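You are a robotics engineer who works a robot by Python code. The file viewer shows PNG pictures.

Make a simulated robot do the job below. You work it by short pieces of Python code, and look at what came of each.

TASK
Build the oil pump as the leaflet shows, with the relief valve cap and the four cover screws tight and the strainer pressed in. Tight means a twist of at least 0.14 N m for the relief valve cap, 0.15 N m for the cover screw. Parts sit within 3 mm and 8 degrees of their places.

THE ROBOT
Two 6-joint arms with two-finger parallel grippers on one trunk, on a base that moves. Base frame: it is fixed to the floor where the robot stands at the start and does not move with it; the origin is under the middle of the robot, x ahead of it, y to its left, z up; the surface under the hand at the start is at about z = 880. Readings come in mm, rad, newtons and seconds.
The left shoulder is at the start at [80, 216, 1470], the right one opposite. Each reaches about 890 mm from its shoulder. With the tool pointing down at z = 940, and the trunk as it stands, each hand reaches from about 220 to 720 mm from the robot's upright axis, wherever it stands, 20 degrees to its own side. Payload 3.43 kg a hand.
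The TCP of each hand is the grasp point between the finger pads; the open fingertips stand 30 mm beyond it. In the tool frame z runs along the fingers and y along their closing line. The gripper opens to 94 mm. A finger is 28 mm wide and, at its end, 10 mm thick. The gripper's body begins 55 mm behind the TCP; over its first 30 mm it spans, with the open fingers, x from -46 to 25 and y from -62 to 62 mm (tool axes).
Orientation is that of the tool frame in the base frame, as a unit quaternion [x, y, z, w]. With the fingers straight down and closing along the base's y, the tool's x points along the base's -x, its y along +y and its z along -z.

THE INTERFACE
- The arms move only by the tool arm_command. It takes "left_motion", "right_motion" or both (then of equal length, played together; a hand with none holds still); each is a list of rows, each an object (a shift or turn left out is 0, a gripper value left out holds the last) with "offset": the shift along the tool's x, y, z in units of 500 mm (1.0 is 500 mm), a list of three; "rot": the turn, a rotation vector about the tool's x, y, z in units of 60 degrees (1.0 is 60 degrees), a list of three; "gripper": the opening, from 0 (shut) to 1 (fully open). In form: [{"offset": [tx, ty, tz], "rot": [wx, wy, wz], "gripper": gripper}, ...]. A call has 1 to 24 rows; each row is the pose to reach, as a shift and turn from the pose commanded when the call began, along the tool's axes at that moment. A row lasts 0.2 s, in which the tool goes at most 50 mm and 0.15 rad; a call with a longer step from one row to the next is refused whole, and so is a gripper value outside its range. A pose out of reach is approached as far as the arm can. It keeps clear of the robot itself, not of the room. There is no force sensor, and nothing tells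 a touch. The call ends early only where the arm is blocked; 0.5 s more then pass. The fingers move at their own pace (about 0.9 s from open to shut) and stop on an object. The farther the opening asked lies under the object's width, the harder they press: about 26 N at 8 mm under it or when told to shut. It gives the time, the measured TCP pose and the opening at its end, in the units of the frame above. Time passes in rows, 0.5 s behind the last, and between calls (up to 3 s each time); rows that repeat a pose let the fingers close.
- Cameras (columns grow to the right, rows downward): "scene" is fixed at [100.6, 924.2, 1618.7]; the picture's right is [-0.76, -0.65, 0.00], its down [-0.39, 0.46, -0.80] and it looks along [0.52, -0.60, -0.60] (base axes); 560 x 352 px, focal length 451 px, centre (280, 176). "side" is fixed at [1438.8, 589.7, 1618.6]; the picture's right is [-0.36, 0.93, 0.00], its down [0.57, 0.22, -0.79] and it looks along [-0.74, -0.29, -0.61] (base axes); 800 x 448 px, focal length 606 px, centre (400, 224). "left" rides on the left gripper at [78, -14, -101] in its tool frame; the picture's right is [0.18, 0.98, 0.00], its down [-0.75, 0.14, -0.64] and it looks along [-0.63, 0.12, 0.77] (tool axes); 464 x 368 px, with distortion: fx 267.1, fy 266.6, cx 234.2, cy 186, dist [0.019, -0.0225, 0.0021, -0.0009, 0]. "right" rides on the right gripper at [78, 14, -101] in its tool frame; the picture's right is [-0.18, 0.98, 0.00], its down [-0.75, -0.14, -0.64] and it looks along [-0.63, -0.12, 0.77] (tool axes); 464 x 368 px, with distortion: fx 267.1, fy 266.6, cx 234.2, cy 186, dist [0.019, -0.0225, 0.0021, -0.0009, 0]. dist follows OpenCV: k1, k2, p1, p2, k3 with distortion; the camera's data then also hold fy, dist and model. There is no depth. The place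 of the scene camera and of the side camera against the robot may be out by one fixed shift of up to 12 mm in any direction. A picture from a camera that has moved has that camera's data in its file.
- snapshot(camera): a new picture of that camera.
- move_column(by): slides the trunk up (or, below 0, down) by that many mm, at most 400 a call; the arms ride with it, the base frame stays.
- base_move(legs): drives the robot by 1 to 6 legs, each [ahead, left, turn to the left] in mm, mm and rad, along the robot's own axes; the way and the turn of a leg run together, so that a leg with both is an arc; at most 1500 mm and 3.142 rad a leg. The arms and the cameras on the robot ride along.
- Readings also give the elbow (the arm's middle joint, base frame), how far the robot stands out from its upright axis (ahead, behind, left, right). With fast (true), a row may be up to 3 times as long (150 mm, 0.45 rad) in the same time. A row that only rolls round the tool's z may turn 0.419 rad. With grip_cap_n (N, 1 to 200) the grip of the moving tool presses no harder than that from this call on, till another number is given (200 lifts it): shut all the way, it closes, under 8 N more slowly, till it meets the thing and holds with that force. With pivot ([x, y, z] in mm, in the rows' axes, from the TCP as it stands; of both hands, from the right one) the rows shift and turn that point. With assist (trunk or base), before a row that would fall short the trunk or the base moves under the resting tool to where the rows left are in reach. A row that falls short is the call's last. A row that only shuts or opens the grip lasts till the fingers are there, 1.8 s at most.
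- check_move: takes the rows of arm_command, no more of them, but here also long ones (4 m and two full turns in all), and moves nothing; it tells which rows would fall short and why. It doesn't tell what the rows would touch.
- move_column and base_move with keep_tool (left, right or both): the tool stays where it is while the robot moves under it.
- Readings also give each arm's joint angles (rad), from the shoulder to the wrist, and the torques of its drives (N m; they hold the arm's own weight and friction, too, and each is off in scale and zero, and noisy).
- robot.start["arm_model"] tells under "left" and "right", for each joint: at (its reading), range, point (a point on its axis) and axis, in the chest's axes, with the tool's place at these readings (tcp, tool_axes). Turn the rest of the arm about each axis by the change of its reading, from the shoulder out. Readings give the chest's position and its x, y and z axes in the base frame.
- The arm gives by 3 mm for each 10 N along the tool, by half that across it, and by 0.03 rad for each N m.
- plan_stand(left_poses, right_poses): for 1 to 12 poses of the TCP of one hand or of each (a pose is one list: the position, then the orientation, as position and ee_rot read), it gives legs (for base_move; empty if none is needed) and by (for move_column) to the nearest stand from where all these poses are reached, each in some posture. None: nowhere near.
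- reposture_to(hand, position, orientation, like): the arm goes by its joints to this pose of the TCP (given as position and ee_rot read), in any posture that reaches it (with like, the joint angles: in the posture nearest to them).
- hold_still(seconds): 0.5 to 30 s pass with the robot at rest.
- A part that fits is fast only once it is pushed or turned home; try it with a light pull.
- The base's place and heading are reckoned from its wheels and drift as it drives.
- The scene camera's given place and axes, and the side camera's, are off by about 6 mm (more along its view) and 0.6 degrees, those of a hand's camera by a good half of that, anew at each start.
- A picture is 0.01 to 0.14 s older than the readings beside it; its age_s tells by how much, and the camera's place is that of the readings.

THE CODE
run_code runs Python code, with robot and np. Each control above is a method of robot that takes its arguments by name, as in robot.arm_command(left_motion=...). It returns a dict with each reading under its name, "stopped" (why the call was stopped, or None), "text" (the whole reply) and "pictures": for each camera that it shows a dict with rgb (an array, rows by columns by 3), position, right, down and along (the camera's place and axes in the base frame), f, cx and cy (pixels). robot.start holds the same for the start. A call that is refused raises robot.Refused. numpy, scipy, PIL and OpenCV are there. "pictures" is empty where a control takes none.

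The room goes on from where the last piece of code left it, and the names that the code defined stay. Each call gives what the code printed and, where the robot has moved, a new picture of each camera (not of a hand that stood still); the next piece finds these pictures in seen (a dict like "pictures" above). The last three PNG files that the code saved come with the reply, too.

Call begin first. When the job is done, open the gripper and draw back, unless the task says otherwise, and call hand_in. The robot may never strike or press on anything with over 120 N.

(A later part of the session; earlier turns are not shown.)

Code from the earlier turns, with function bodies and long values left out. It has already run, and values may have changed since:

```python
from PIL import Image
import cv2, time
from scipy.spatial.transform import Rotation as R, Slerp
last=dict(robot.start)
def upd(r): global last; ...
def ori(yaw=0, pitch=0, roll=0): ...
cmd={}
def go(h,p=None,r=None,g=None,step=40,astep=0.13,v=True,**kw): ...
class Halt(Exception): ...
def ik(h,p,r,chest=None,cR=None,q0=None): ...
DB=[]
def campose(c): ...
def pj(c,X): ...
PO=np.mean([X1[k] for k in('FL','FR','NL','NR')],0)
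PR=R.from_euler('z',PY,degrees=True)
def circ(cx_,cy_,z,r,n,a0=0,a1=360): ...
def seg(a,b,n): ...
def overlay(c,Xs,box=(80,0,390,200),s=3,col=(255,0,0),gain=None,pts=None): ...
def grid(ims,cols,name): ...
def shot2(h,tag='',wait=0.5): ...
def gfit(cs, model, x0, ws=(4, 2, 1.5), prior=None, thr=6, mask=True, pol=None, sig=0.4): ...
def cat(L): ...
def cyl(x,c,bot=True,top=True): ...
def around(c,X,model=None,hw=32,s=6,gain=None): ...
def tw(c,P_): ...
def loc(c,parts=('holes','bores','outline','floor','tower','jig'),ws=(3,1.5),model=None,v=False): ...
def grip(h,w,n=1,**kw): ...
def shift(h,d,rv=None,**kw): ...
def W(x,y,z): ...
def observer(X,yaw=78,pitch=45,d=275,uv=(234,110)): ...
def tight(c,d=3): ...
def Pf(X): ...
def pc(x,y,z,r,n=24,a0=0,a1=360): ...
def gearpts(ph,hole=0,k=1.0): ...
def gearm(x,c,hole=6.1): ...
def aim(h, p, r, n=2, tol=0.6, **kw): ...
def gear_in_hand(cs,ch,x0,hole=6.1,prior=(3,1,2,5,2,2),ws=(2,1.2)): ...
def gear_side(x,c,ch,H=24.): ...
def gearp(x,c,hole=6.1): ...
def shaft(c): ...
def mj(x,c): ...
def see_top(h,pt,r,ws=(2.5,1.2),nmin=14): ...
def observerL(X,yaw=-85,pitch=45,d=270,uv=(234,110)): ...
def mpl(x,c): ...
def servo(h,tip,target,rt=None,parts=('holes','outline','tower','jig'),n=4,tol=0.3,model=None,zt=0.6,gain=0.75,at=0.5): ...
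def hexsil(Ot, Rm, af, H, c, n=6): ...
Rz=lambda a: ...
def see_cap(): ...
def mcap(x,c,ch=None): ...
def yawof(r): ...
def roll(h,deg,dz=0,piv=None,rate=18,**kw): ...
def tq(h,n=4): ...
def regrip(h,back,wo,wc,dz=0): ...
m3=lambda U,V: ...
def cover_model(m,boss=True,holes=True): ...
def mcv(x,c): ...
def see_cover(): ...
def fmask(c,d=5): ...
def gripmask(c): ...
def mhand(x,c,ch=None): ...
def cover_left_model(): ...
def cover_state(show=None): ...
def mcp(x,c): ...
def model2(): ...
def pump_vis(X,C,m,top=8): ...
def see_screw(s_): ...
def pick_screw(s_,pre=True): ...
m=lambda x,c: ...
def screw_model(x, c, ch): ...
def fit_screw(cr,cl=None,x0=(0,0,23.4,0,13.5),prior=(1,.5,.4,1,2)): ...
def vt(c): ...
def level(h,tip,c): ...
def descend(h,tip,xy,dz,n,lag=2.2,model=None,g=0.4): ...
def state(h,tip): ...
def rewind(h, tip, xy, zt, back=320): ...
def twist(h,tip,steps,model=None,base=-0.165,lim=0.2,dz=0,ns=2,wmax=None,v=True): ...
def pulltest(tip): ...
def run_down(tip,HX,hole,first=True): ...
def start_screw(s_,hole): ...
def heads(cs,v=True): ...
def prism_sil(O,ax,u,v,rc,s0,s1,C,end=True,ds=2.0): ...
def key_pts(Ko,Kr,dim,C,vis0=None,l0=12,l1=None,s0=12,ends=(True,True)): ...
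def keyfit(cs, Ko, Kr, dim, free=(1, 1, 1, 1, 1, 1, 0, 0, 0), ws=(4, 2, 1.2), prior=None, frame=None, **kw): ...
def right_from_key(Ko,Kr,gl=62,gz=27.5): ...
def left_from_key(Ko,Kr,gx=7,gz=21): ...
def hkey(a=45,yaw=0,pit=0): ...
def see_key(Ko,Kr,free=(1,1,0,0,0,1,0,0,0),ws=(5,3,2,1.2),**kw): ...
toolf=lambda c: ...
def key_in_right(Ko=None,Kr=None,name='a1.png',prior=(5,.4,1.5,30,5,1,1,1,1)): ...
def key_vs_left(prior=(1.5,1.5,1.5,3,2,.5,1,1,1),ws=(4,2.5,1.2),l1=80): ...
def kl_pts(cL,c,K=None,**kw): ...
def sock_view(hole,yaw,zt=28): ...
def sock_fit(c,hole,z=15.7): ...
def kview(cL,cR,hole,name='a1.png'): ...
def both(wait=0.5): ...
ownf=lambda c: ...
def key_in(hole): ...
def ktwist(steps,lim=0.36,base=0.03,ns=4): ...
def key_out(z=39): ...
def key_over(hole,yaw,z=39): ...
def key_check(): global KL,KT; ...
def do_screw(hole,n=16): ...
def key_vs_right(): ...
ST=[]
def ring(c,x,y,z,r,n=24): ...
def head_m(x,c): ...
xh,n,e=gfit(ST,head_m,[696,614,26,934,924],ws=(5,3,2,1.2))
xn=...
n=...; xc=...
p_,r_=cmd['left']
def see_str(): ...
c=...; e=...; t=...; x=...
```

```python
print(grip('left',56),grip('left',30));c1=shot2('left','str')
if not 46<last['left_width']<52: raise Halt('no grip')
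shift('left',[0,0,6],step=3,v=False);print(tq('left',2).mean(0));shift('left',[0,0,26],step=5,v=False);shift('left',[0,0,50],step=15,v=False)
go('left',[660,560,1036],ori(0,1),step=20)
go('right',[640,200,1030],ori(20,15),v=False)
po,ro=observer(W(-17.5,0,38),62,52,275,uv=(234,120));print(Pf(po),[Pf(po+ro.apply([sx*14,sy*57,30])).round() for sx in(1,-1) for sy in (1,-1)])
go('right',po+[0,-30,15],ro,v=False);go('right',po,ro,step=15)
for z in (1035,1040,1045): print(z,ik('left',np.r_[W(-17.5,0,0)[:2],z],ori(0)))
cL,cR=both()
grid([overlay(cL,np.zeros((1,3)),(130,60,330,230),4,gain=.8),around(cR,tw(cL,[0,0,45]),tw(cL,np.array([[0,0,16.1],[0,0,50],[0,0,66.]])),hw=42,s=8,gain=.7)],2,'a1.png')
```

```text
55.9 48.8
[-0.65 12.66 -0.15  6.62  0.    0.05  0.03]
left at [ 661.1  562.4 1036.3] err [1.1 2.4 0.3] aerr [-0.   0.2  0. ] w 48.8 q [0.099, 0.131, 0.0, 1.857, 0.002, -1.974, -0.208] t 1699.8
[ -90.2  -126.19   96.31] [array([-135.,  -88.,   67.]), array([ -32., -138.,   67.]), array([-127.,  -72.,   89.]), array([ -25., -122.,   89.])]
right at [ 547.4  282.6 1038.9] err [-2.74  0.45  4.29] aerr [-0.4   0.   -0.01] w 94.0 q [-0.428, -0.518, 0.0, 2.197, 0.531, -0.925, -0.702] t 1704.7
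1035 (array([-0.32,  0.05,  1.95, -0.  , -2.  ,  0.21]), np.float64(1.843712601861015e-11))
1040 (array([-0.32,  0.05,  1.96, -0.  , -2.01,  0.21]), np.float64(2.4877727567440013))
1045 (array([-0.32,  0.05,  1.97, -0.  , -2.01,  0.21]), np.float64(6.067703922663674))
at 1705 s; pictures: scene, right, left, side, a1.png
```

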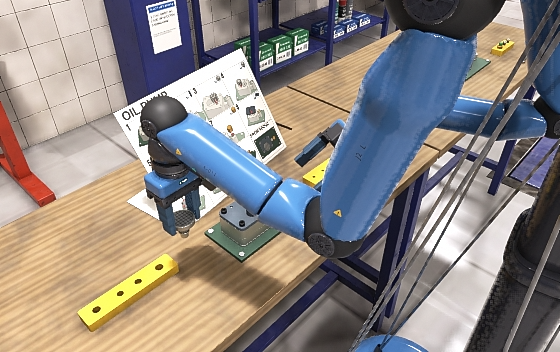

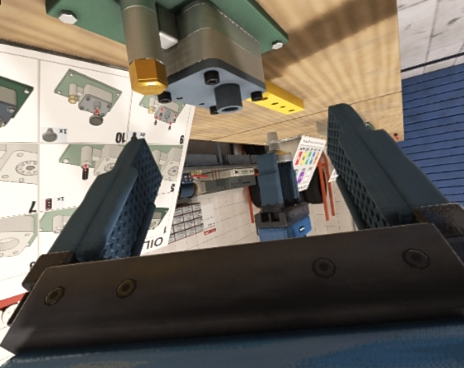

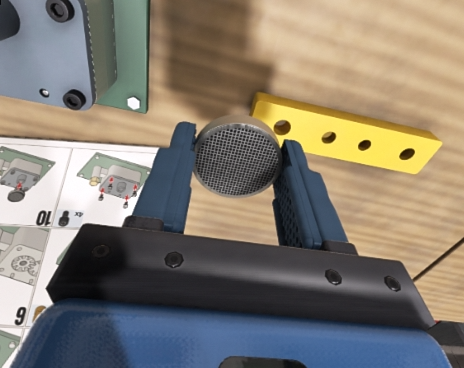

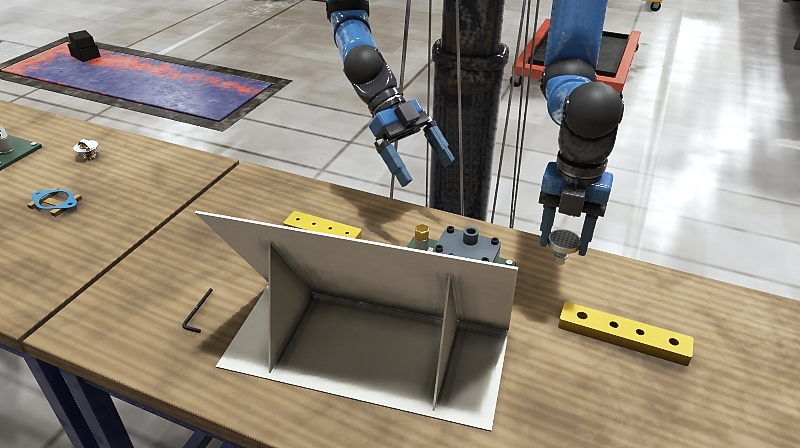

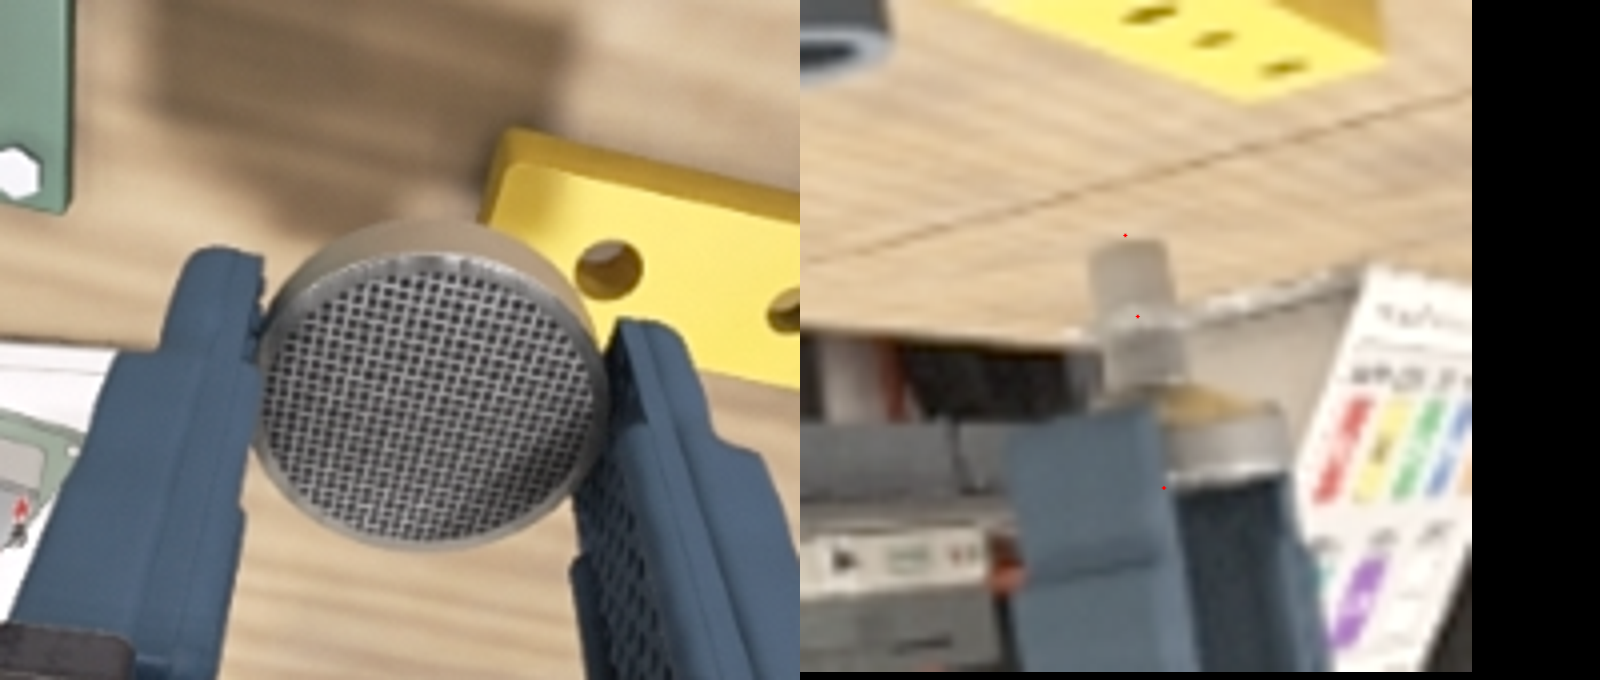

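```python
STip=np.array([0,0,65.])
rl=ori(0,3);go('left',W(-17.5,60,42)-rl.apply(STip),rl,step=20,v=False);go('left',W(-17.5,0,42)-rl.apply(STip),rl,step=15)
def str_pts(x,c):
    o=c['own'];Rs=o['fr']*R.from_rotvec(np.radians([x[3],x[4],0]));O=tw(o,x[:3]);C=Rs.inv().apply(campose(c)[0]-O)
    a=np.degrees(np.arctan2(C[1],C[0]));d=np.hypot(*C[:2]);L=[]
    def sides(r,z0,z1,n):
        da=np.degrees(np.arccos(min(r/d,1)));return [seg([r*np.cos(t),r*np.sin(t),z0],[r*np.cos(t),r*np.sin(t),z1],n) for t in np.radians([a-da,a+da])]
    if c['h']=='left':
        L+=[circ(0,0,0,25.05,48),circ(0,0,9.9,25.05,16,a-55,a+55)]
    else:
        L+=sides(x[6],x[5]-13,x[5]-2,8)+sides(x[6],22,30,6)+[circ(0,0,x[5],x[6],8,a-50,a+50)]
    X,T=cat(L);return O+Rs.apply(X),Rs.apply(T)
def str_fit(x0,prior=(1,.5,.7,.5,1.5,2,.5)):
    cL,cR=both();tight(cL,3)
    x,n,e=gfit([cL,cR],str_pts,x0,ws=(3,2,1.2),prior=prior);t=x[:3]+R.from_rotvec(np.radians([x[3],x[4],0])).apply([0,0,x[5]]);print(x,n,round(e,2),'tip',t,'pump',Pf(tw(cL,t)))
    B=np.vstack([pc(-17.5,0,30,8.4)[0],pc(-17.5,0,30,13)[0]])
    grid([overlay(cL,str_pts(x,cL)[0],(140,60,330,230),4,gain=.8),around(cR,tw(cL,[0,0,58]),np.vstack([str_pts(x,cR)[0],B]),hw=42,s=8,gain=.7)],2,'a1.png')
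    return x,t,cL,cR
xs,STip,cL,cR=str_fit([0,0,16.1,0,0,49,8])
```

```text
left at [ 624.4  406.6 1045.2] err [ 0.39  0.98 -0.04] aerr [ 0.    0.36 -0.11] w 48.8 q [-0.325, 0.026, 0.0, 2.011, -0.012, -1.991, 0.213] t 1708.0
[ 0.46  0.04 15.77 -0.59 -0.52 47.02  8.08] 88 0.13 tip [ 0.04  0.52 62.79] pump [-17.72   1.93  44.57]
at 1709 s; pictures: scene, left, side, a1.png
```

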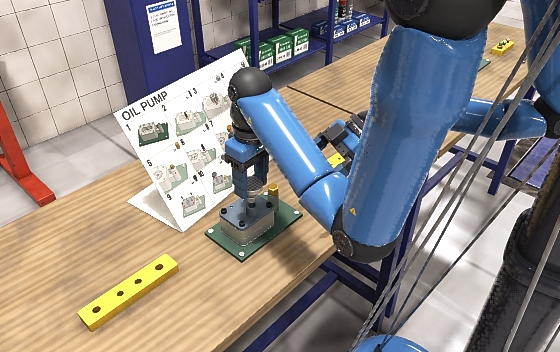

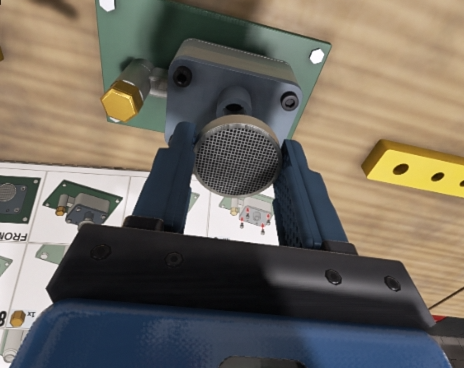

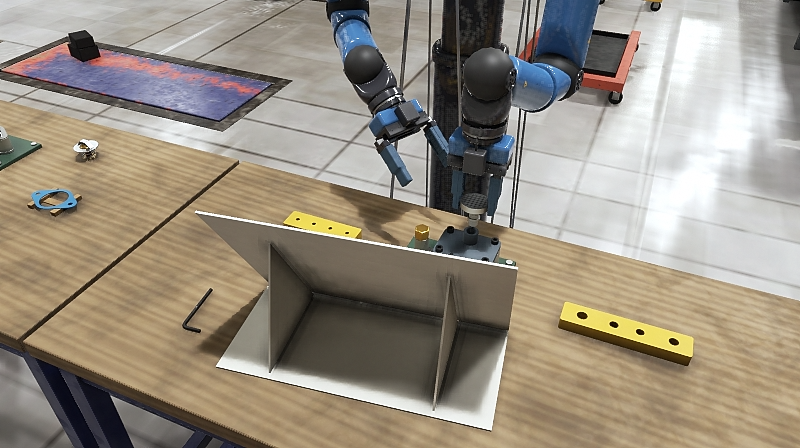

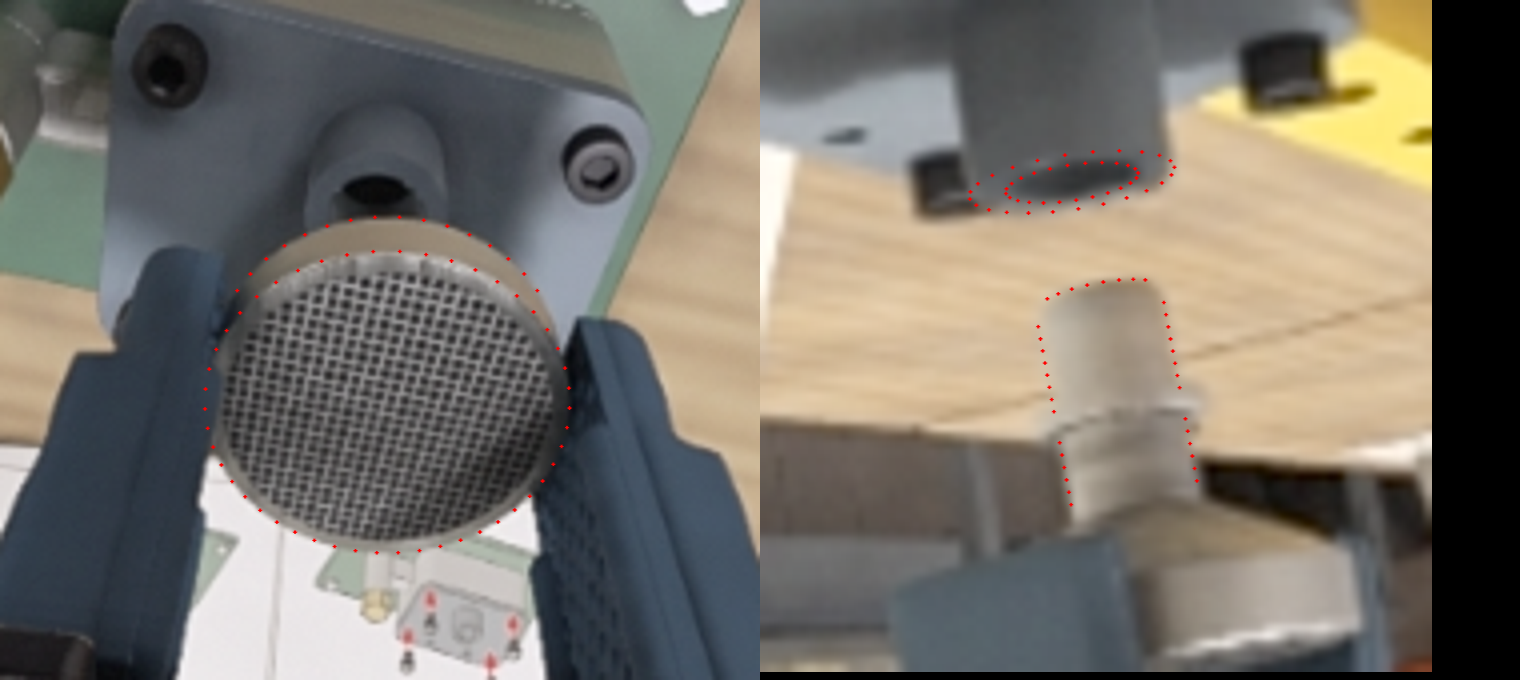

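```python
def smask(c):
    fmask(c,3);mk=c['mk'].astype(np.uint8);P_=np.vstack([circ(xs[0],xs[1],xs[2]+z,26.5,36)[0] for z in (0,10)])
    cv2.fillConvexPoly(mk,cv2.convexHull(pj(c,tw(c,P_)).round().astype(np.int32)),1);c['mk']=mk>0
def sstate(wait=0.5):
    cL=shot2('left','str',wait);smask(cL);loc(cL,model=model2());return cL,Pf(tw(cL,STip))
def stem_vs_boss(cL,stem=True):
    cR=shot2('right','str',0);fmask(cR,3);loc(cR,model=model2());cR['own']=cL;cL['own']=cL
    rt_=campose(cR)[1][:,0].copy();rt_[2]=0;rt_/=np.linalg.norm(rt_);B=W(-17.5,0,0);T_=tw(cL,STip)
    xb,n,e=gfit([cR],lambda x,k:cyl([*(B+x[0]*rt_)[:2],x[1],PO[2]+29,PO[2]+19],k,top=False,bot=False),[0,13],ws=(2,1.2),prior=(2,.3))
    xt,n,e=gfit([cR],lambda x,k:cyl([*(T_+x[0]*rt_)[:2],x[1],T_[2]+12,T_[2]+2],k,top=False,bot=False),[0,8.05],ws=(2,1.2),prior=(2,.3))
    print('  observer: boss off %.2f stem off %.2f -> stem-boss %.2f along'%(xb[0],xt[0],(T_-B)@rt_+xt[0]-xb[0]),rt_);return cR
STip=np.array([0.15,0.3,63.2]);BX=np.array([-17.5,0])
rl=ori(0)*R.from_rotvec(np.radians([0.3,0.4,0]));go('left',W(-17.5,-1,34.5)-rl.apply(STip),rl,step=5)
for i in range(6):
    cL,T_=sstate();print(T_,vt(cL));cR=stem_vs_boss(cL);e=np.r_[BX,32.3]-T_
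    if np.hypot(*e[:2])<0.25 and abs(e[2])<0.9:break
    shift('left',PR.apply(e*0.6),v=False)
xs2,t2,cL,cR=str_fit(xs)
```

```text
left at [ 628.7  406.3 1036.2] err [0.73 1.65 0.17] aerr [-0.04  0.06  0.11] w 48.8 q [-0.314, 0.056, 0.0, 1.948, 0.007, -2.011, 0.209] t 1709.6
[-17.96   0.89  34.76] [-0.32  0.36  0.  ]
  observer: boss off -0.09 stem off 0.12 -> stem-boss 1.07 along [-0.82  0.57  0.  ]
[-17.12   0.26  33.3 ] [-0.34  0.39  0.  ]
  observer: boss off -0.15 stem off 0.08 -> stem-boss 0.05 along [-0.82  0.57  0.  ]
[-17.12   0.25  33.29] [-0.33  0.4   0.  ]
  observer: boss off -0.12 stem off 0.06 -> stem-boss -0.01 along [-0.82  0.57  0.  ]
[-18.46   0.3   32.85] [-0.34  0.35  0.  ]
  observer: boss off -0.18 stem off -0.03 -> stem-boss 1.11 along [-0.82  0.57  0.  ]
[-16.56   0.27  31.99] [-0.32  0.41  0.  ]
  observer: boss off -0.12 stem off 1.36 -> stem-boss 0.84 along [-0.82  0.57  0.  ]
[-18.77  -0.4   32.6 ] [-0.31  0.38  0.  ]
  observer: boss off -0.09 stem off 0.09 -> stem-boss 1.03 along [-0.82  0.57  0.  ]
[ 0.48  0.02 15.75 -0.66 -0.35 47.07  7.83] 87 0.15 tip [ 0.2   0.57 62.81] pump [-17.1   -0.04  32.74]
at 1716 s; pictures: scene, left, side, a1.png
```

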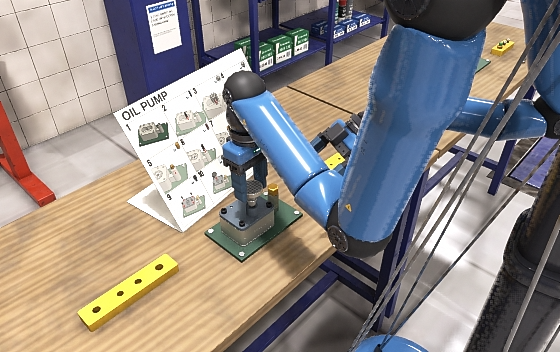

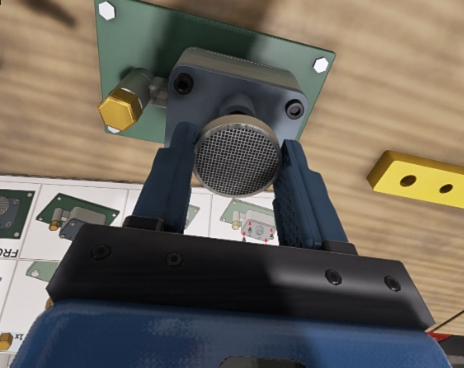

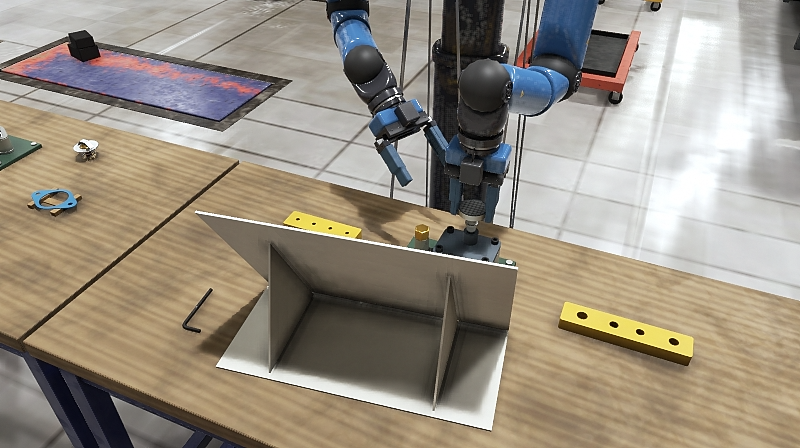

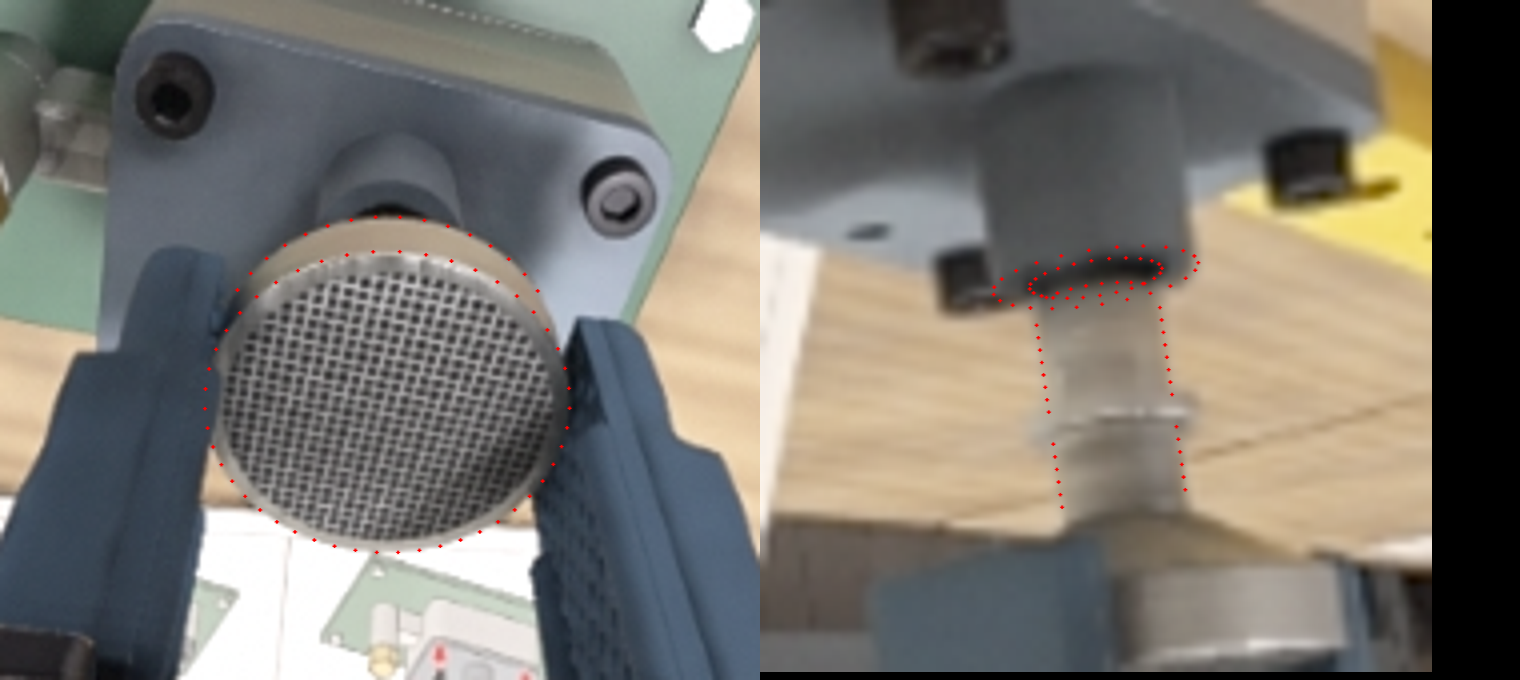

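```python
def sdown(dz,n,lag,z0=None):
    cL,T_=sstate(0);z0=Pf(cL['mp'])[2]-cmd['left'][0][2] if z0 is None else z0
    for i in range(n):
        shift('left',[0,0,dz],v=False,step=5,tol=30,atol=5);cL,T_=sstate();l=Pf(cL['mp'])[2]-z0-cmd['left'][0][2]
        print(' tip',T_,'by pose',Pf(cL['mp']+cL['mr'].apply(STip)),'lag %.2f'%l,'tilt',vt(cL)[:2],'w',cL['w'],'tq',last['left_joint torques'][1:4:2])
        if l>lag:break
    return cL,z0
cL,Z0=sdown(-1.3,14,2.6)
xs2,t2,cL,cR=str_fit(xs2,prior=(1,.5,2,.5,1.5,.2,.1))
```

```text
tip [-17.82  -1.09  30.7 ] by pose [-17.38  -1.1   30.51] lag -0.76 tilt [-0.33  0.3 ] w 48.8 tq [9.43, 6.27]
 tip [-17.43  -1.14  29.72] by pose [-16.95  -1.71  29.51] lag -0.45 tilt [-0.29  0.36] w 48.8 tq [8.72, 6.58]
 tip [-17.26  -0.69  28.27] by pose [-16.49  -1.2   28.28] lag -0.39 tilt [-0.27  0.35] w 48.8 tq [8.67, 6.06]
 tip [-17.2   -0.07  26.71] by pose [-16.85   0.07  26.63] lag -0.73 tilt [-0.21  0.38] w 48.8 tq [8.83, 6.23]
 tip [-15.63  -0.14  25.2 ] by pose [-15.56   0.32  24.39] lag -1.68 tilt [-0.28  0.42] w 48.8 tq [8.71, 6.25]
 tip [-15.54  -0.07  24.81] by pose [-15.51   0.42  23.99] lag -0.78 tilt [-0.29  0.42] w 48.8 tq [8.56, 6.5]
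 tip [-15.34   0.04  23.4 ] by pose [-15.36   0.15  22.72] lag -0.74 tilt [-0.28  0.49] w 48.8 tq [8.86, 6.27]
 tip [-17.2   -0.08  21.67] by pose [-16.82   0.13  21.78] lag -0.38 tilt [-0.3  0.4] w 48.8 tq [9.17, 6.4]
 tip [-15.44  -0.04  20.94] by pose [-15.92   0.39  21.63] lag 0.77 tilt [-0.28  0.49] w 48.8 tq [8.7, 6.54]
 tip [-17.19  -0.17  19.12] by pose [-17.1   -0.27  19.09] lag -0.48 tilt [-0.27  0.39] w 48.8 tq [9.17, 6.44]
 tip [-15.54  -0.06  18.32] by pose [-15.89  -0.51  18.  ] lag -0.27 tilt [-0.27  0.41] w 48.8 tq [8.77, 6.48]
 tip [-16.99   0.06  16.92] by pose [-16.53   0.43  17.23] lag 0.27 tilt [-0.29  0.4 ] w 48.8 tq [9.0, 6.6]
 tip [-17.46   0.2   16.05] by pose [-17.91   0.13  16.19] lag 0.52 tilt [-0.13  0.34] w 48.8 tq [9.28, 6.16]
 tip [-17.49   0.22  16.07] by pose [-17.67   0.13  16.27] lag 1.90 tilt [-0.14  0.27] w 48.8 tq [8.21, 5.58]
[ 0.61 -0.04 15.47 -0.59 -0.6  47.07  7.76] 71 0.16 tip [ 0.11  0.44 62.54] pump [-17.46   0.16  16.68]
at 1730 s; pictures: scene, left, side, a1.png
```

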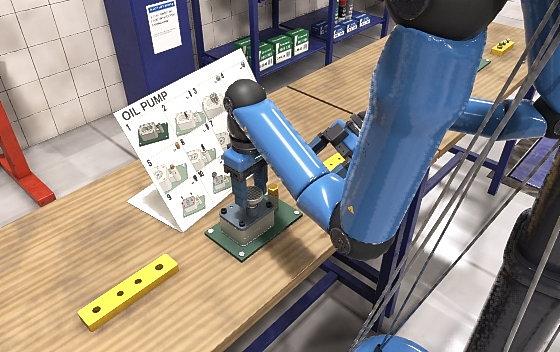

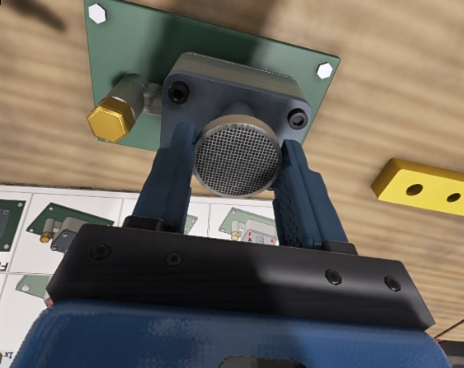

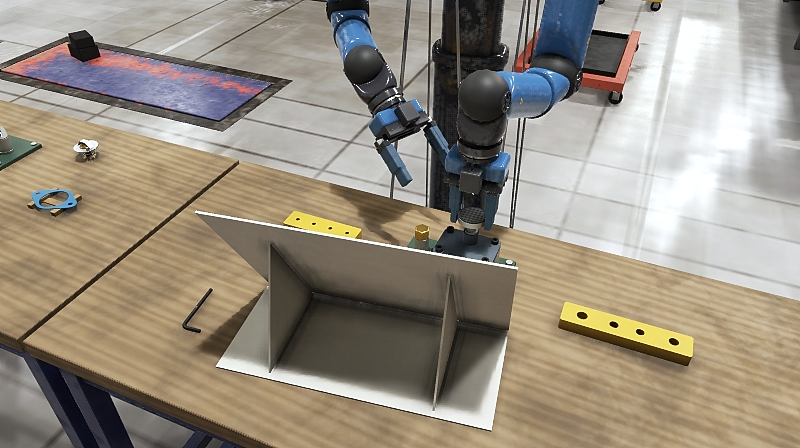

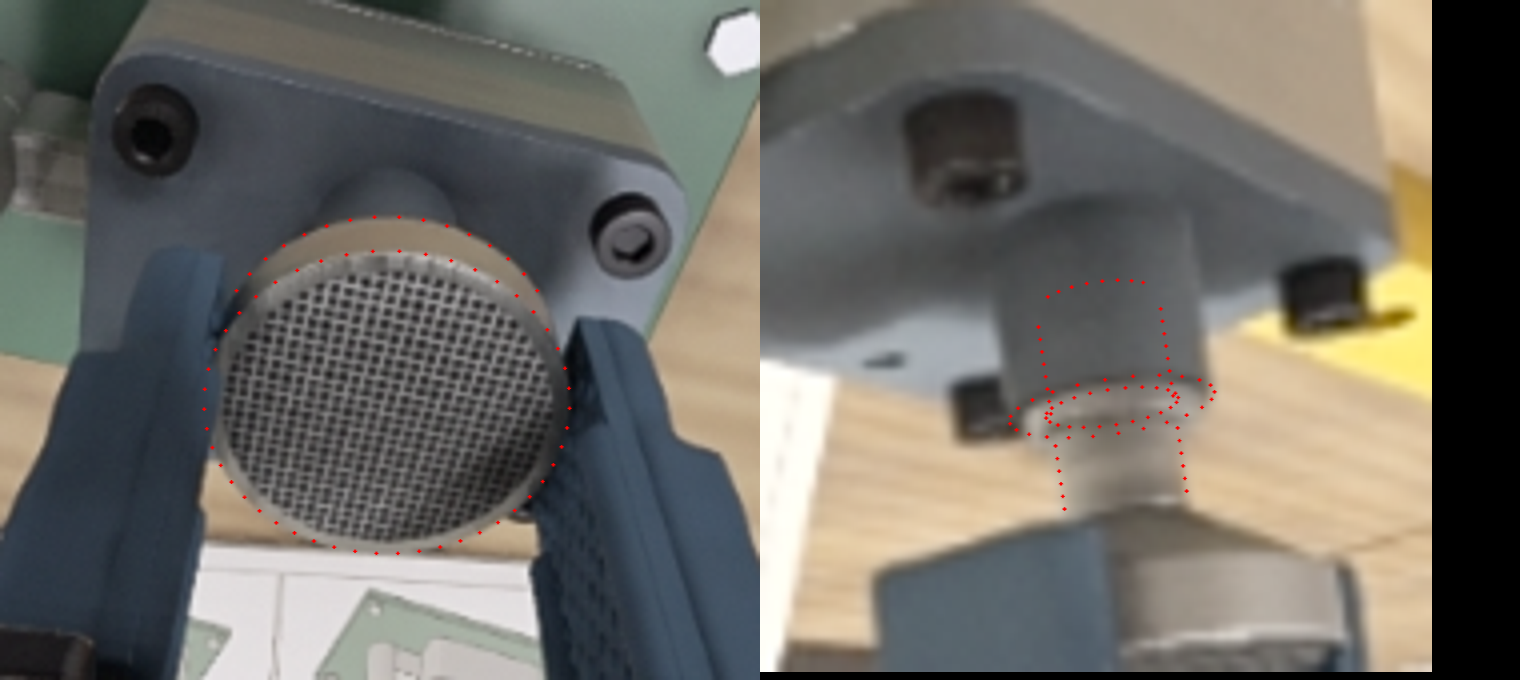

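```python
cL,Z0=sdown(-1.8,5,11,Z0)
upd(robot.hold_still(seconds=1.0))
xs3,t3,cL,cR=str_fit(xs2,prior=(1,.5,2,.5,1.5,.2,.1))
```

```text
tip [-17.47   0.23  16.05] by pose [-17.77   0.1   16.24] lag 3.67 tilt [-0.13  0.23] w 48.8 tq [6.24, 4.18]
 tip [-17.46   0.22  16.04] by pose [-17.72   0.14  16.19] lag 5.42 tilt [-0.14  0.23] w 48.8 tq [4.99, 2.94]
 tip [-17.47   0.23  16.03] by pose [-17.64   0.07  16.19] lag 7.23 tilt [-0.12  0.15] w 48.8 tq [3.85, 2.18]
 tip [-17.35   0.11  15.97] by pose [-17.41   0.08  15.75] lag 8.59 tilt [-0.07  0.03] w 48.8 tq [2.28, 0.76]
 tip [-17.27   0.08  15.95] by pose [-17.4    0.1   15.72] lag 10.36 tilt [-0.09 -0.01] w 48.8 tq [1.8, -0.46]
[ 0.65 -0.   15.34 -0.62 -0.5  47.07  7.8 ] 68 0.16 tip [ 0.24  0.5  62.41] pump [-17.32   0.17  16.65]
at 1736 s; pictures: scene, side, a1.png
```

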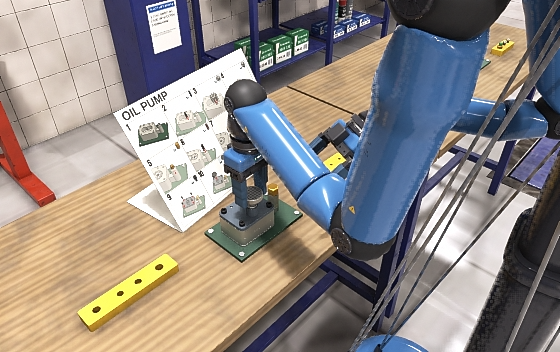

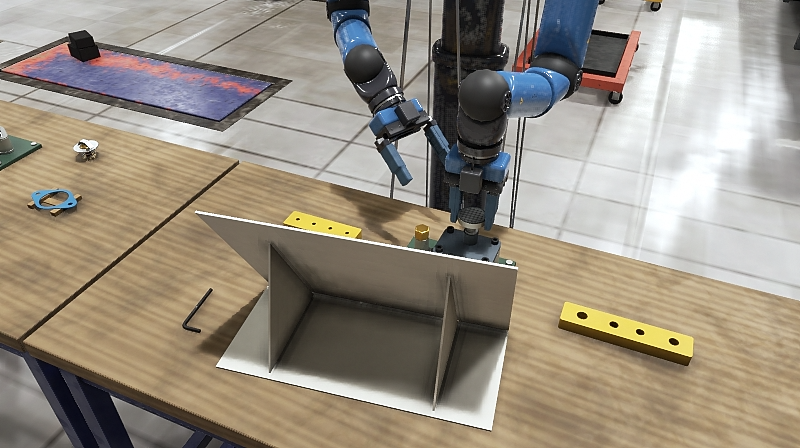

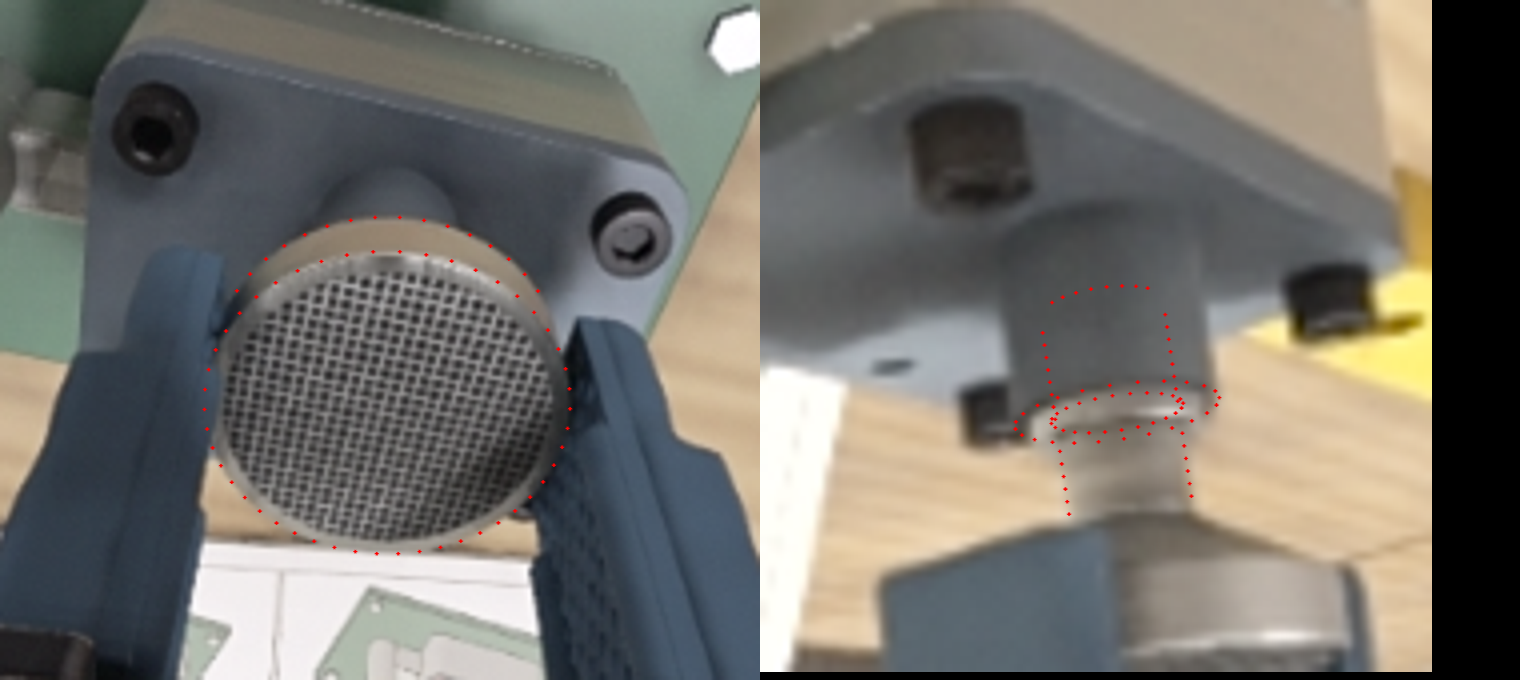

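```python
shift('left',[0,0,9],step=3,v=False,tol=30)
cL,Z0=sdown(1.0,4,99,Z0);print(tq('left',4).mean(0))
```

```text
tip [-17.36   0.07  16.  ] by pose [-17.35   0.83  15.69] lag 0.32 tilt [-0.05  0.26] w 48.8 tq [9.72, 5.58]
 tip [-17.45   0.15  15.96] by pose [-17.48   0.67  15.67] lag -0.70 tilt [-0.1   0.34] w 48.8 tq [10.56, 6.96]
 tip [-17.46   0.18  15.95] by pose [-17.44   0.58  15.7 ] lag -1.66 tilt [-0.15  0.35] w 48.8 tq [10.73, 8.11]
 tip [-17.48   0.15  15.97] by pose [-17.46   0.57  15.69] lag -2.67 tilt [-0.15  0.37] w 48.8 tq [12.63, 8.73]
[-0.14 12.43 -0.14  9.12 -0.13  0.21  0.02]
at 1742 s; pictures: scene, side
```

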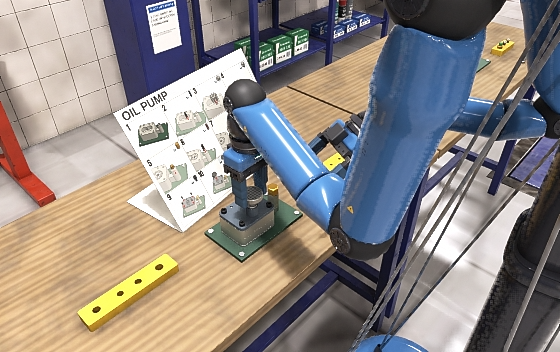

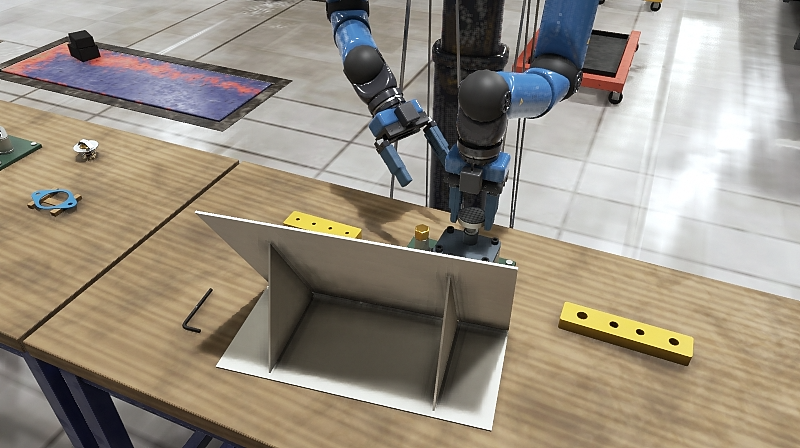

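```python
cL,Z0=sdown(-3.0,4,99,Z0);shift('left',[0,0,8.6],step=3,v=False,tol=30)
print(grip('left',56),grip('left',88))
p_,r_=cmd['left'];go('left',p_+[0,0,14],r_,step=7,v=False)
go('left',p_+[0,0,48],ori(0,9),step=10,v=False)
F1=shot2('left','final')
go('left',[640,560,1065],ori(-10,14),g=1,step=30)
p_,r_=observerL(W(-5,0,25),-60,42,270,uv=(234,115));print(Pf(p_));go('left',p_,r_,step=25,astep=0.1)
cL=shot2('left','final');cR=shot2('right','final',0)
for c in (cL,cR): fmask(c,3);loc(c,model=model2())
xf,n,e=gfit([cL,cR],lambda x,k:cat([cyl([*W(x[0],x[1],0)[:2],25.05,PO[2]+x[2],PO[2]+x[2]-9.9],k)]),[-17.5,0,63.6],ws=(2,1.2));print('strainer head',xf,n,e)
heads([cL,cR])
grid([np.rot90(around(c,W(-5,-15,20),W(-17.5,0,63.6)[None],hw=90,s=4.5,gain=.8),2) for c in (cL,cR)],2,'a1.png')
```

```text
tip [-17.47   0.21  15.93] by pose [-17.24   0.14  15.44] lag 0.08 tilt [-0.18  0.38] w 48.8 tq [9.06, 6.11]
 tip [-17.47   0.23  15.93] by pose [-17.25   0.15  15.45] lag 3.09 tilt [-0.18  0.35] w 48.8 tq [6.79, 4.22]
 tip [-17.42   0.17  15.93] by pose [-17.15   0.25  15.47] lag 6.11 tilt [-0.11  0.27] w 48.8 tq [4.83, 1.32]
 tip [-17.39   0.15  15.96] by pose [-17.22   0.54  15.78] lag 9.42 tilt [-0.1   0.18] w 48.8 tq [3.01, 0.22]
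55.6 87.8
left at [ 641.4  561.6 1064.7] err [ 1.4  1.6 -0.3] aerr [-0.06  0.05  0.17] w 93.5 q [0.169, -0.007, 0.0, 2.098, 0.112, -1.871, -0.403] t 1753.2
[-69.44  94.5  109.58]
left at [ 580.1  503.7 1049.1] err [1.14 1.76 1.18] aerr [-0.09 -0.13  0.14] w 93.5 q [0.433, -0.213, 0.0, 2.096, 0.761, -1.808, -1.37] t 1755.5
strainer head [-17.32  -0.19  64.33] 83 0.1672407422664963
(1, 1) [15.67  0.04  0.06] 78 0.08
(1, -1) [15.57 -0.12 -0.18] 72 0.15
(-1, 1) [15.71 -0.04  0.  ] 87 0.1
(-1, -1) [15.61 -0.11 -0.2 ] 78 0.1
at 1756 s; pictures: scene, left, side, a1.png
```

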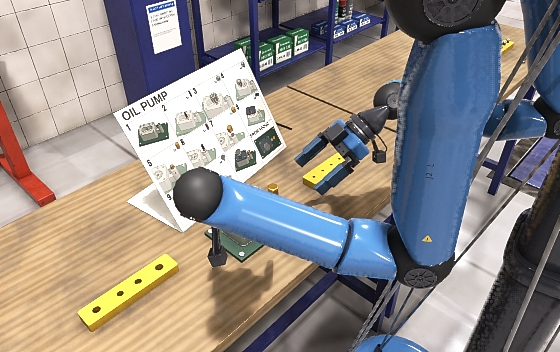

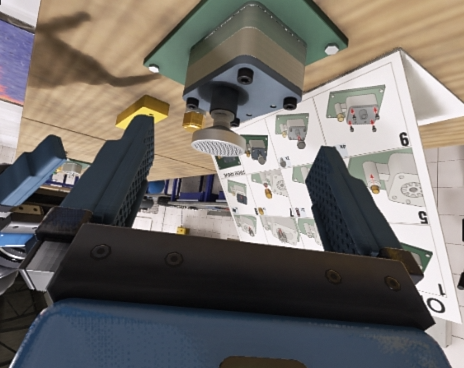

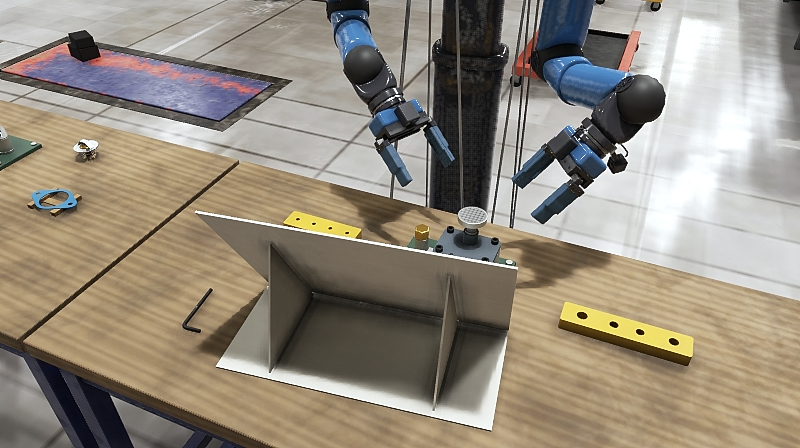

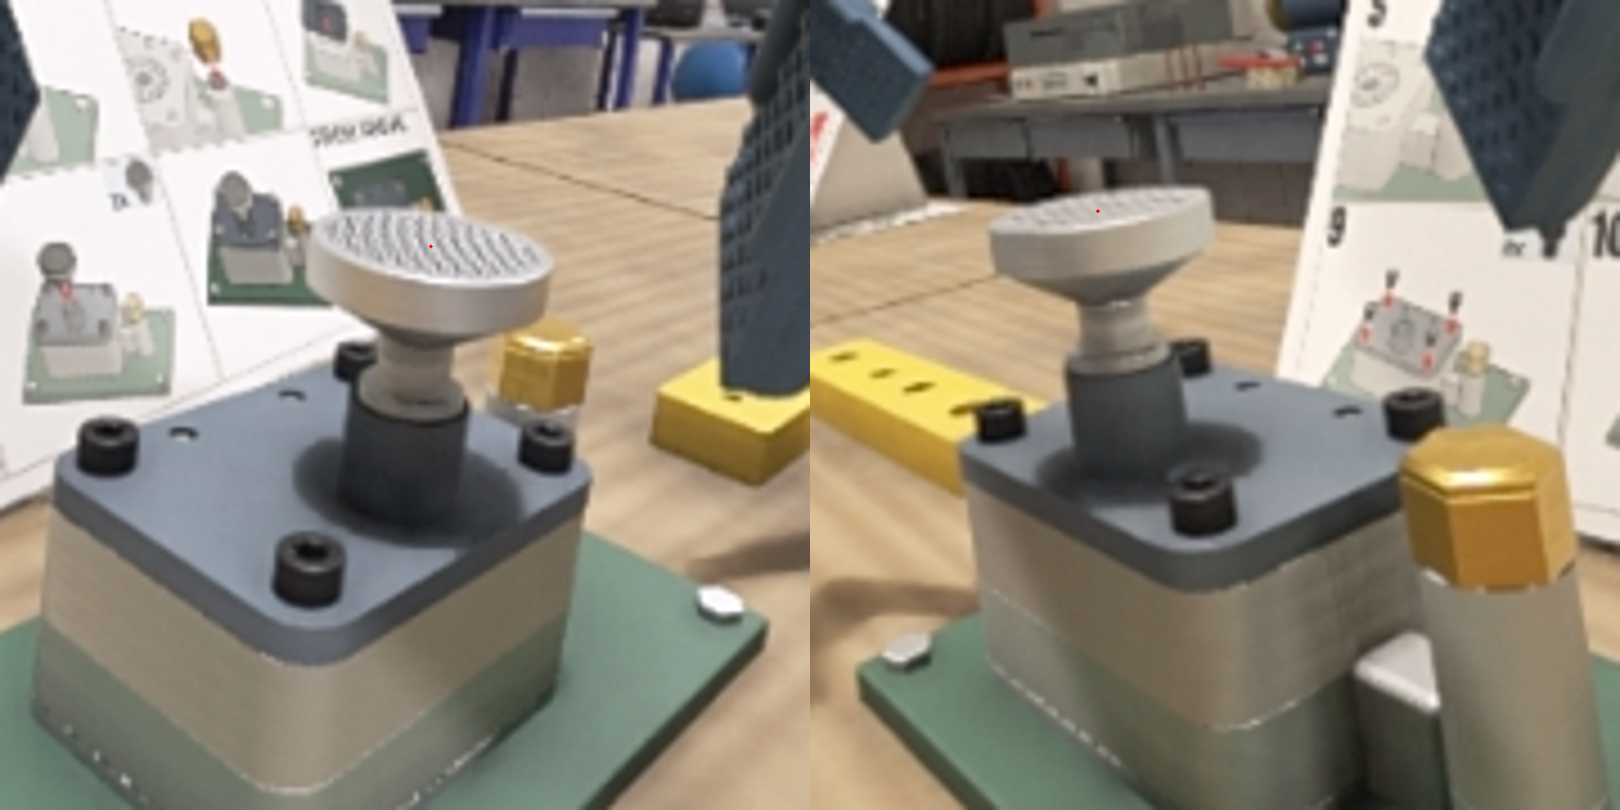

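```python
go('left',[600,680,1110],ori(-25,32),g=1,step=30,astep=0.1)
go('right',[600,90,1110],ori(20,32),g=1,step=30,astep=0.1)
upd(robot.hold_still(seconds=2))
s_now=robot.snapshot(camera='side')['pictures']['side']['rgb'];s_0=robot.start['pictures']['side']['rgb']
grid([s_0,s_now],1,'a1.png');print(last['left_width'],last['right_width'])
```

```text
left at [ 601.9  682.3 1111. ] err [1.9 2.3 1. ] aerr [-0.25 -0.06 -0.18] w 93.5 q [0.723, 0.038, 0.0, 2.119, 0.571, -1.916, -1.005] t 1757.9
right at [ 596.7   89.1 1113.3] err [-3.3 -0.9  3.3] aerr [ 0.14  0.09 -0.07] w 94.0 q [0.11, -0.44, 0.0, 2.545, 0.183, -1.574, -0.298] t 1760.2
93.5 94.0
at 1762 s; pictures: scene, right, left, side, a1.png
```

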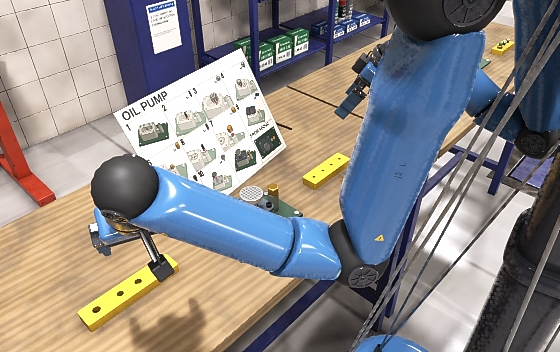

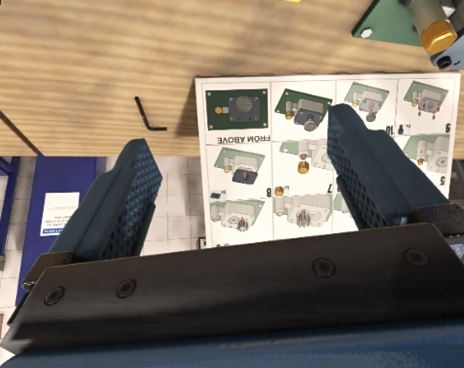

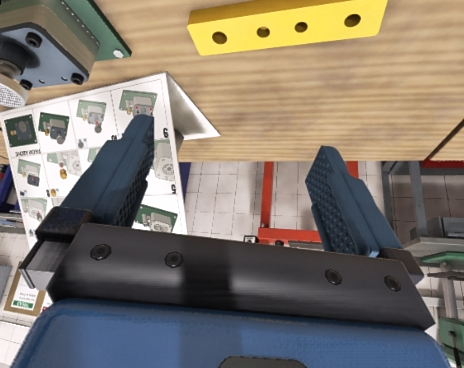

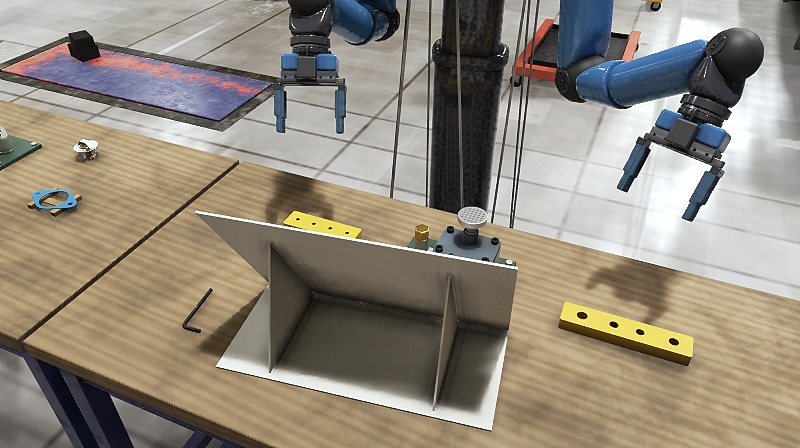

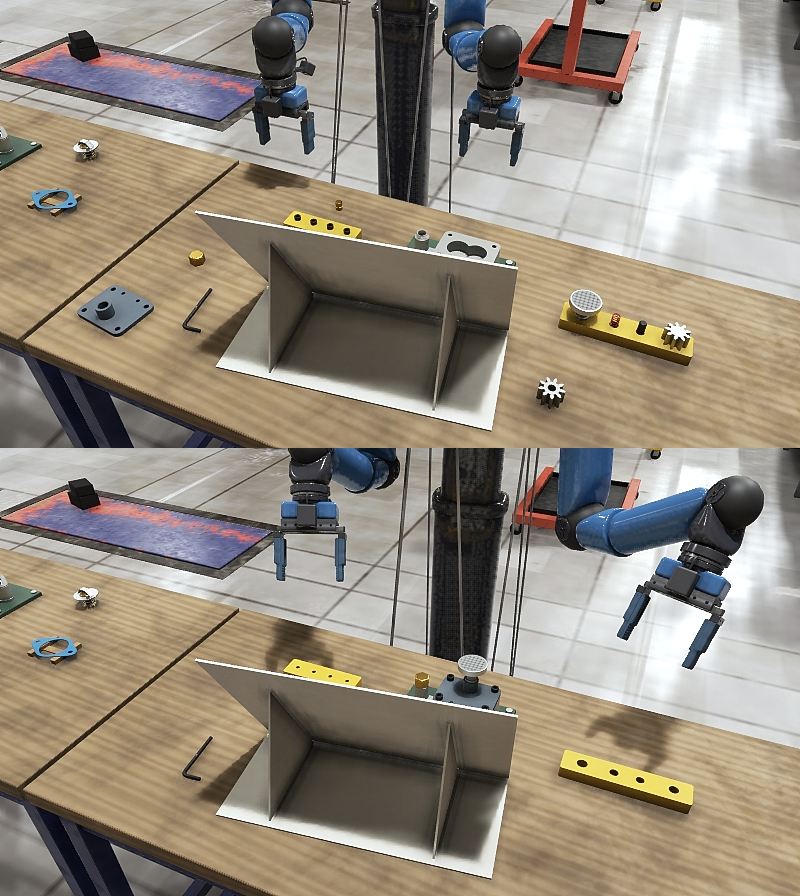

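Request:
hand_in()

```text
Handed in.
```

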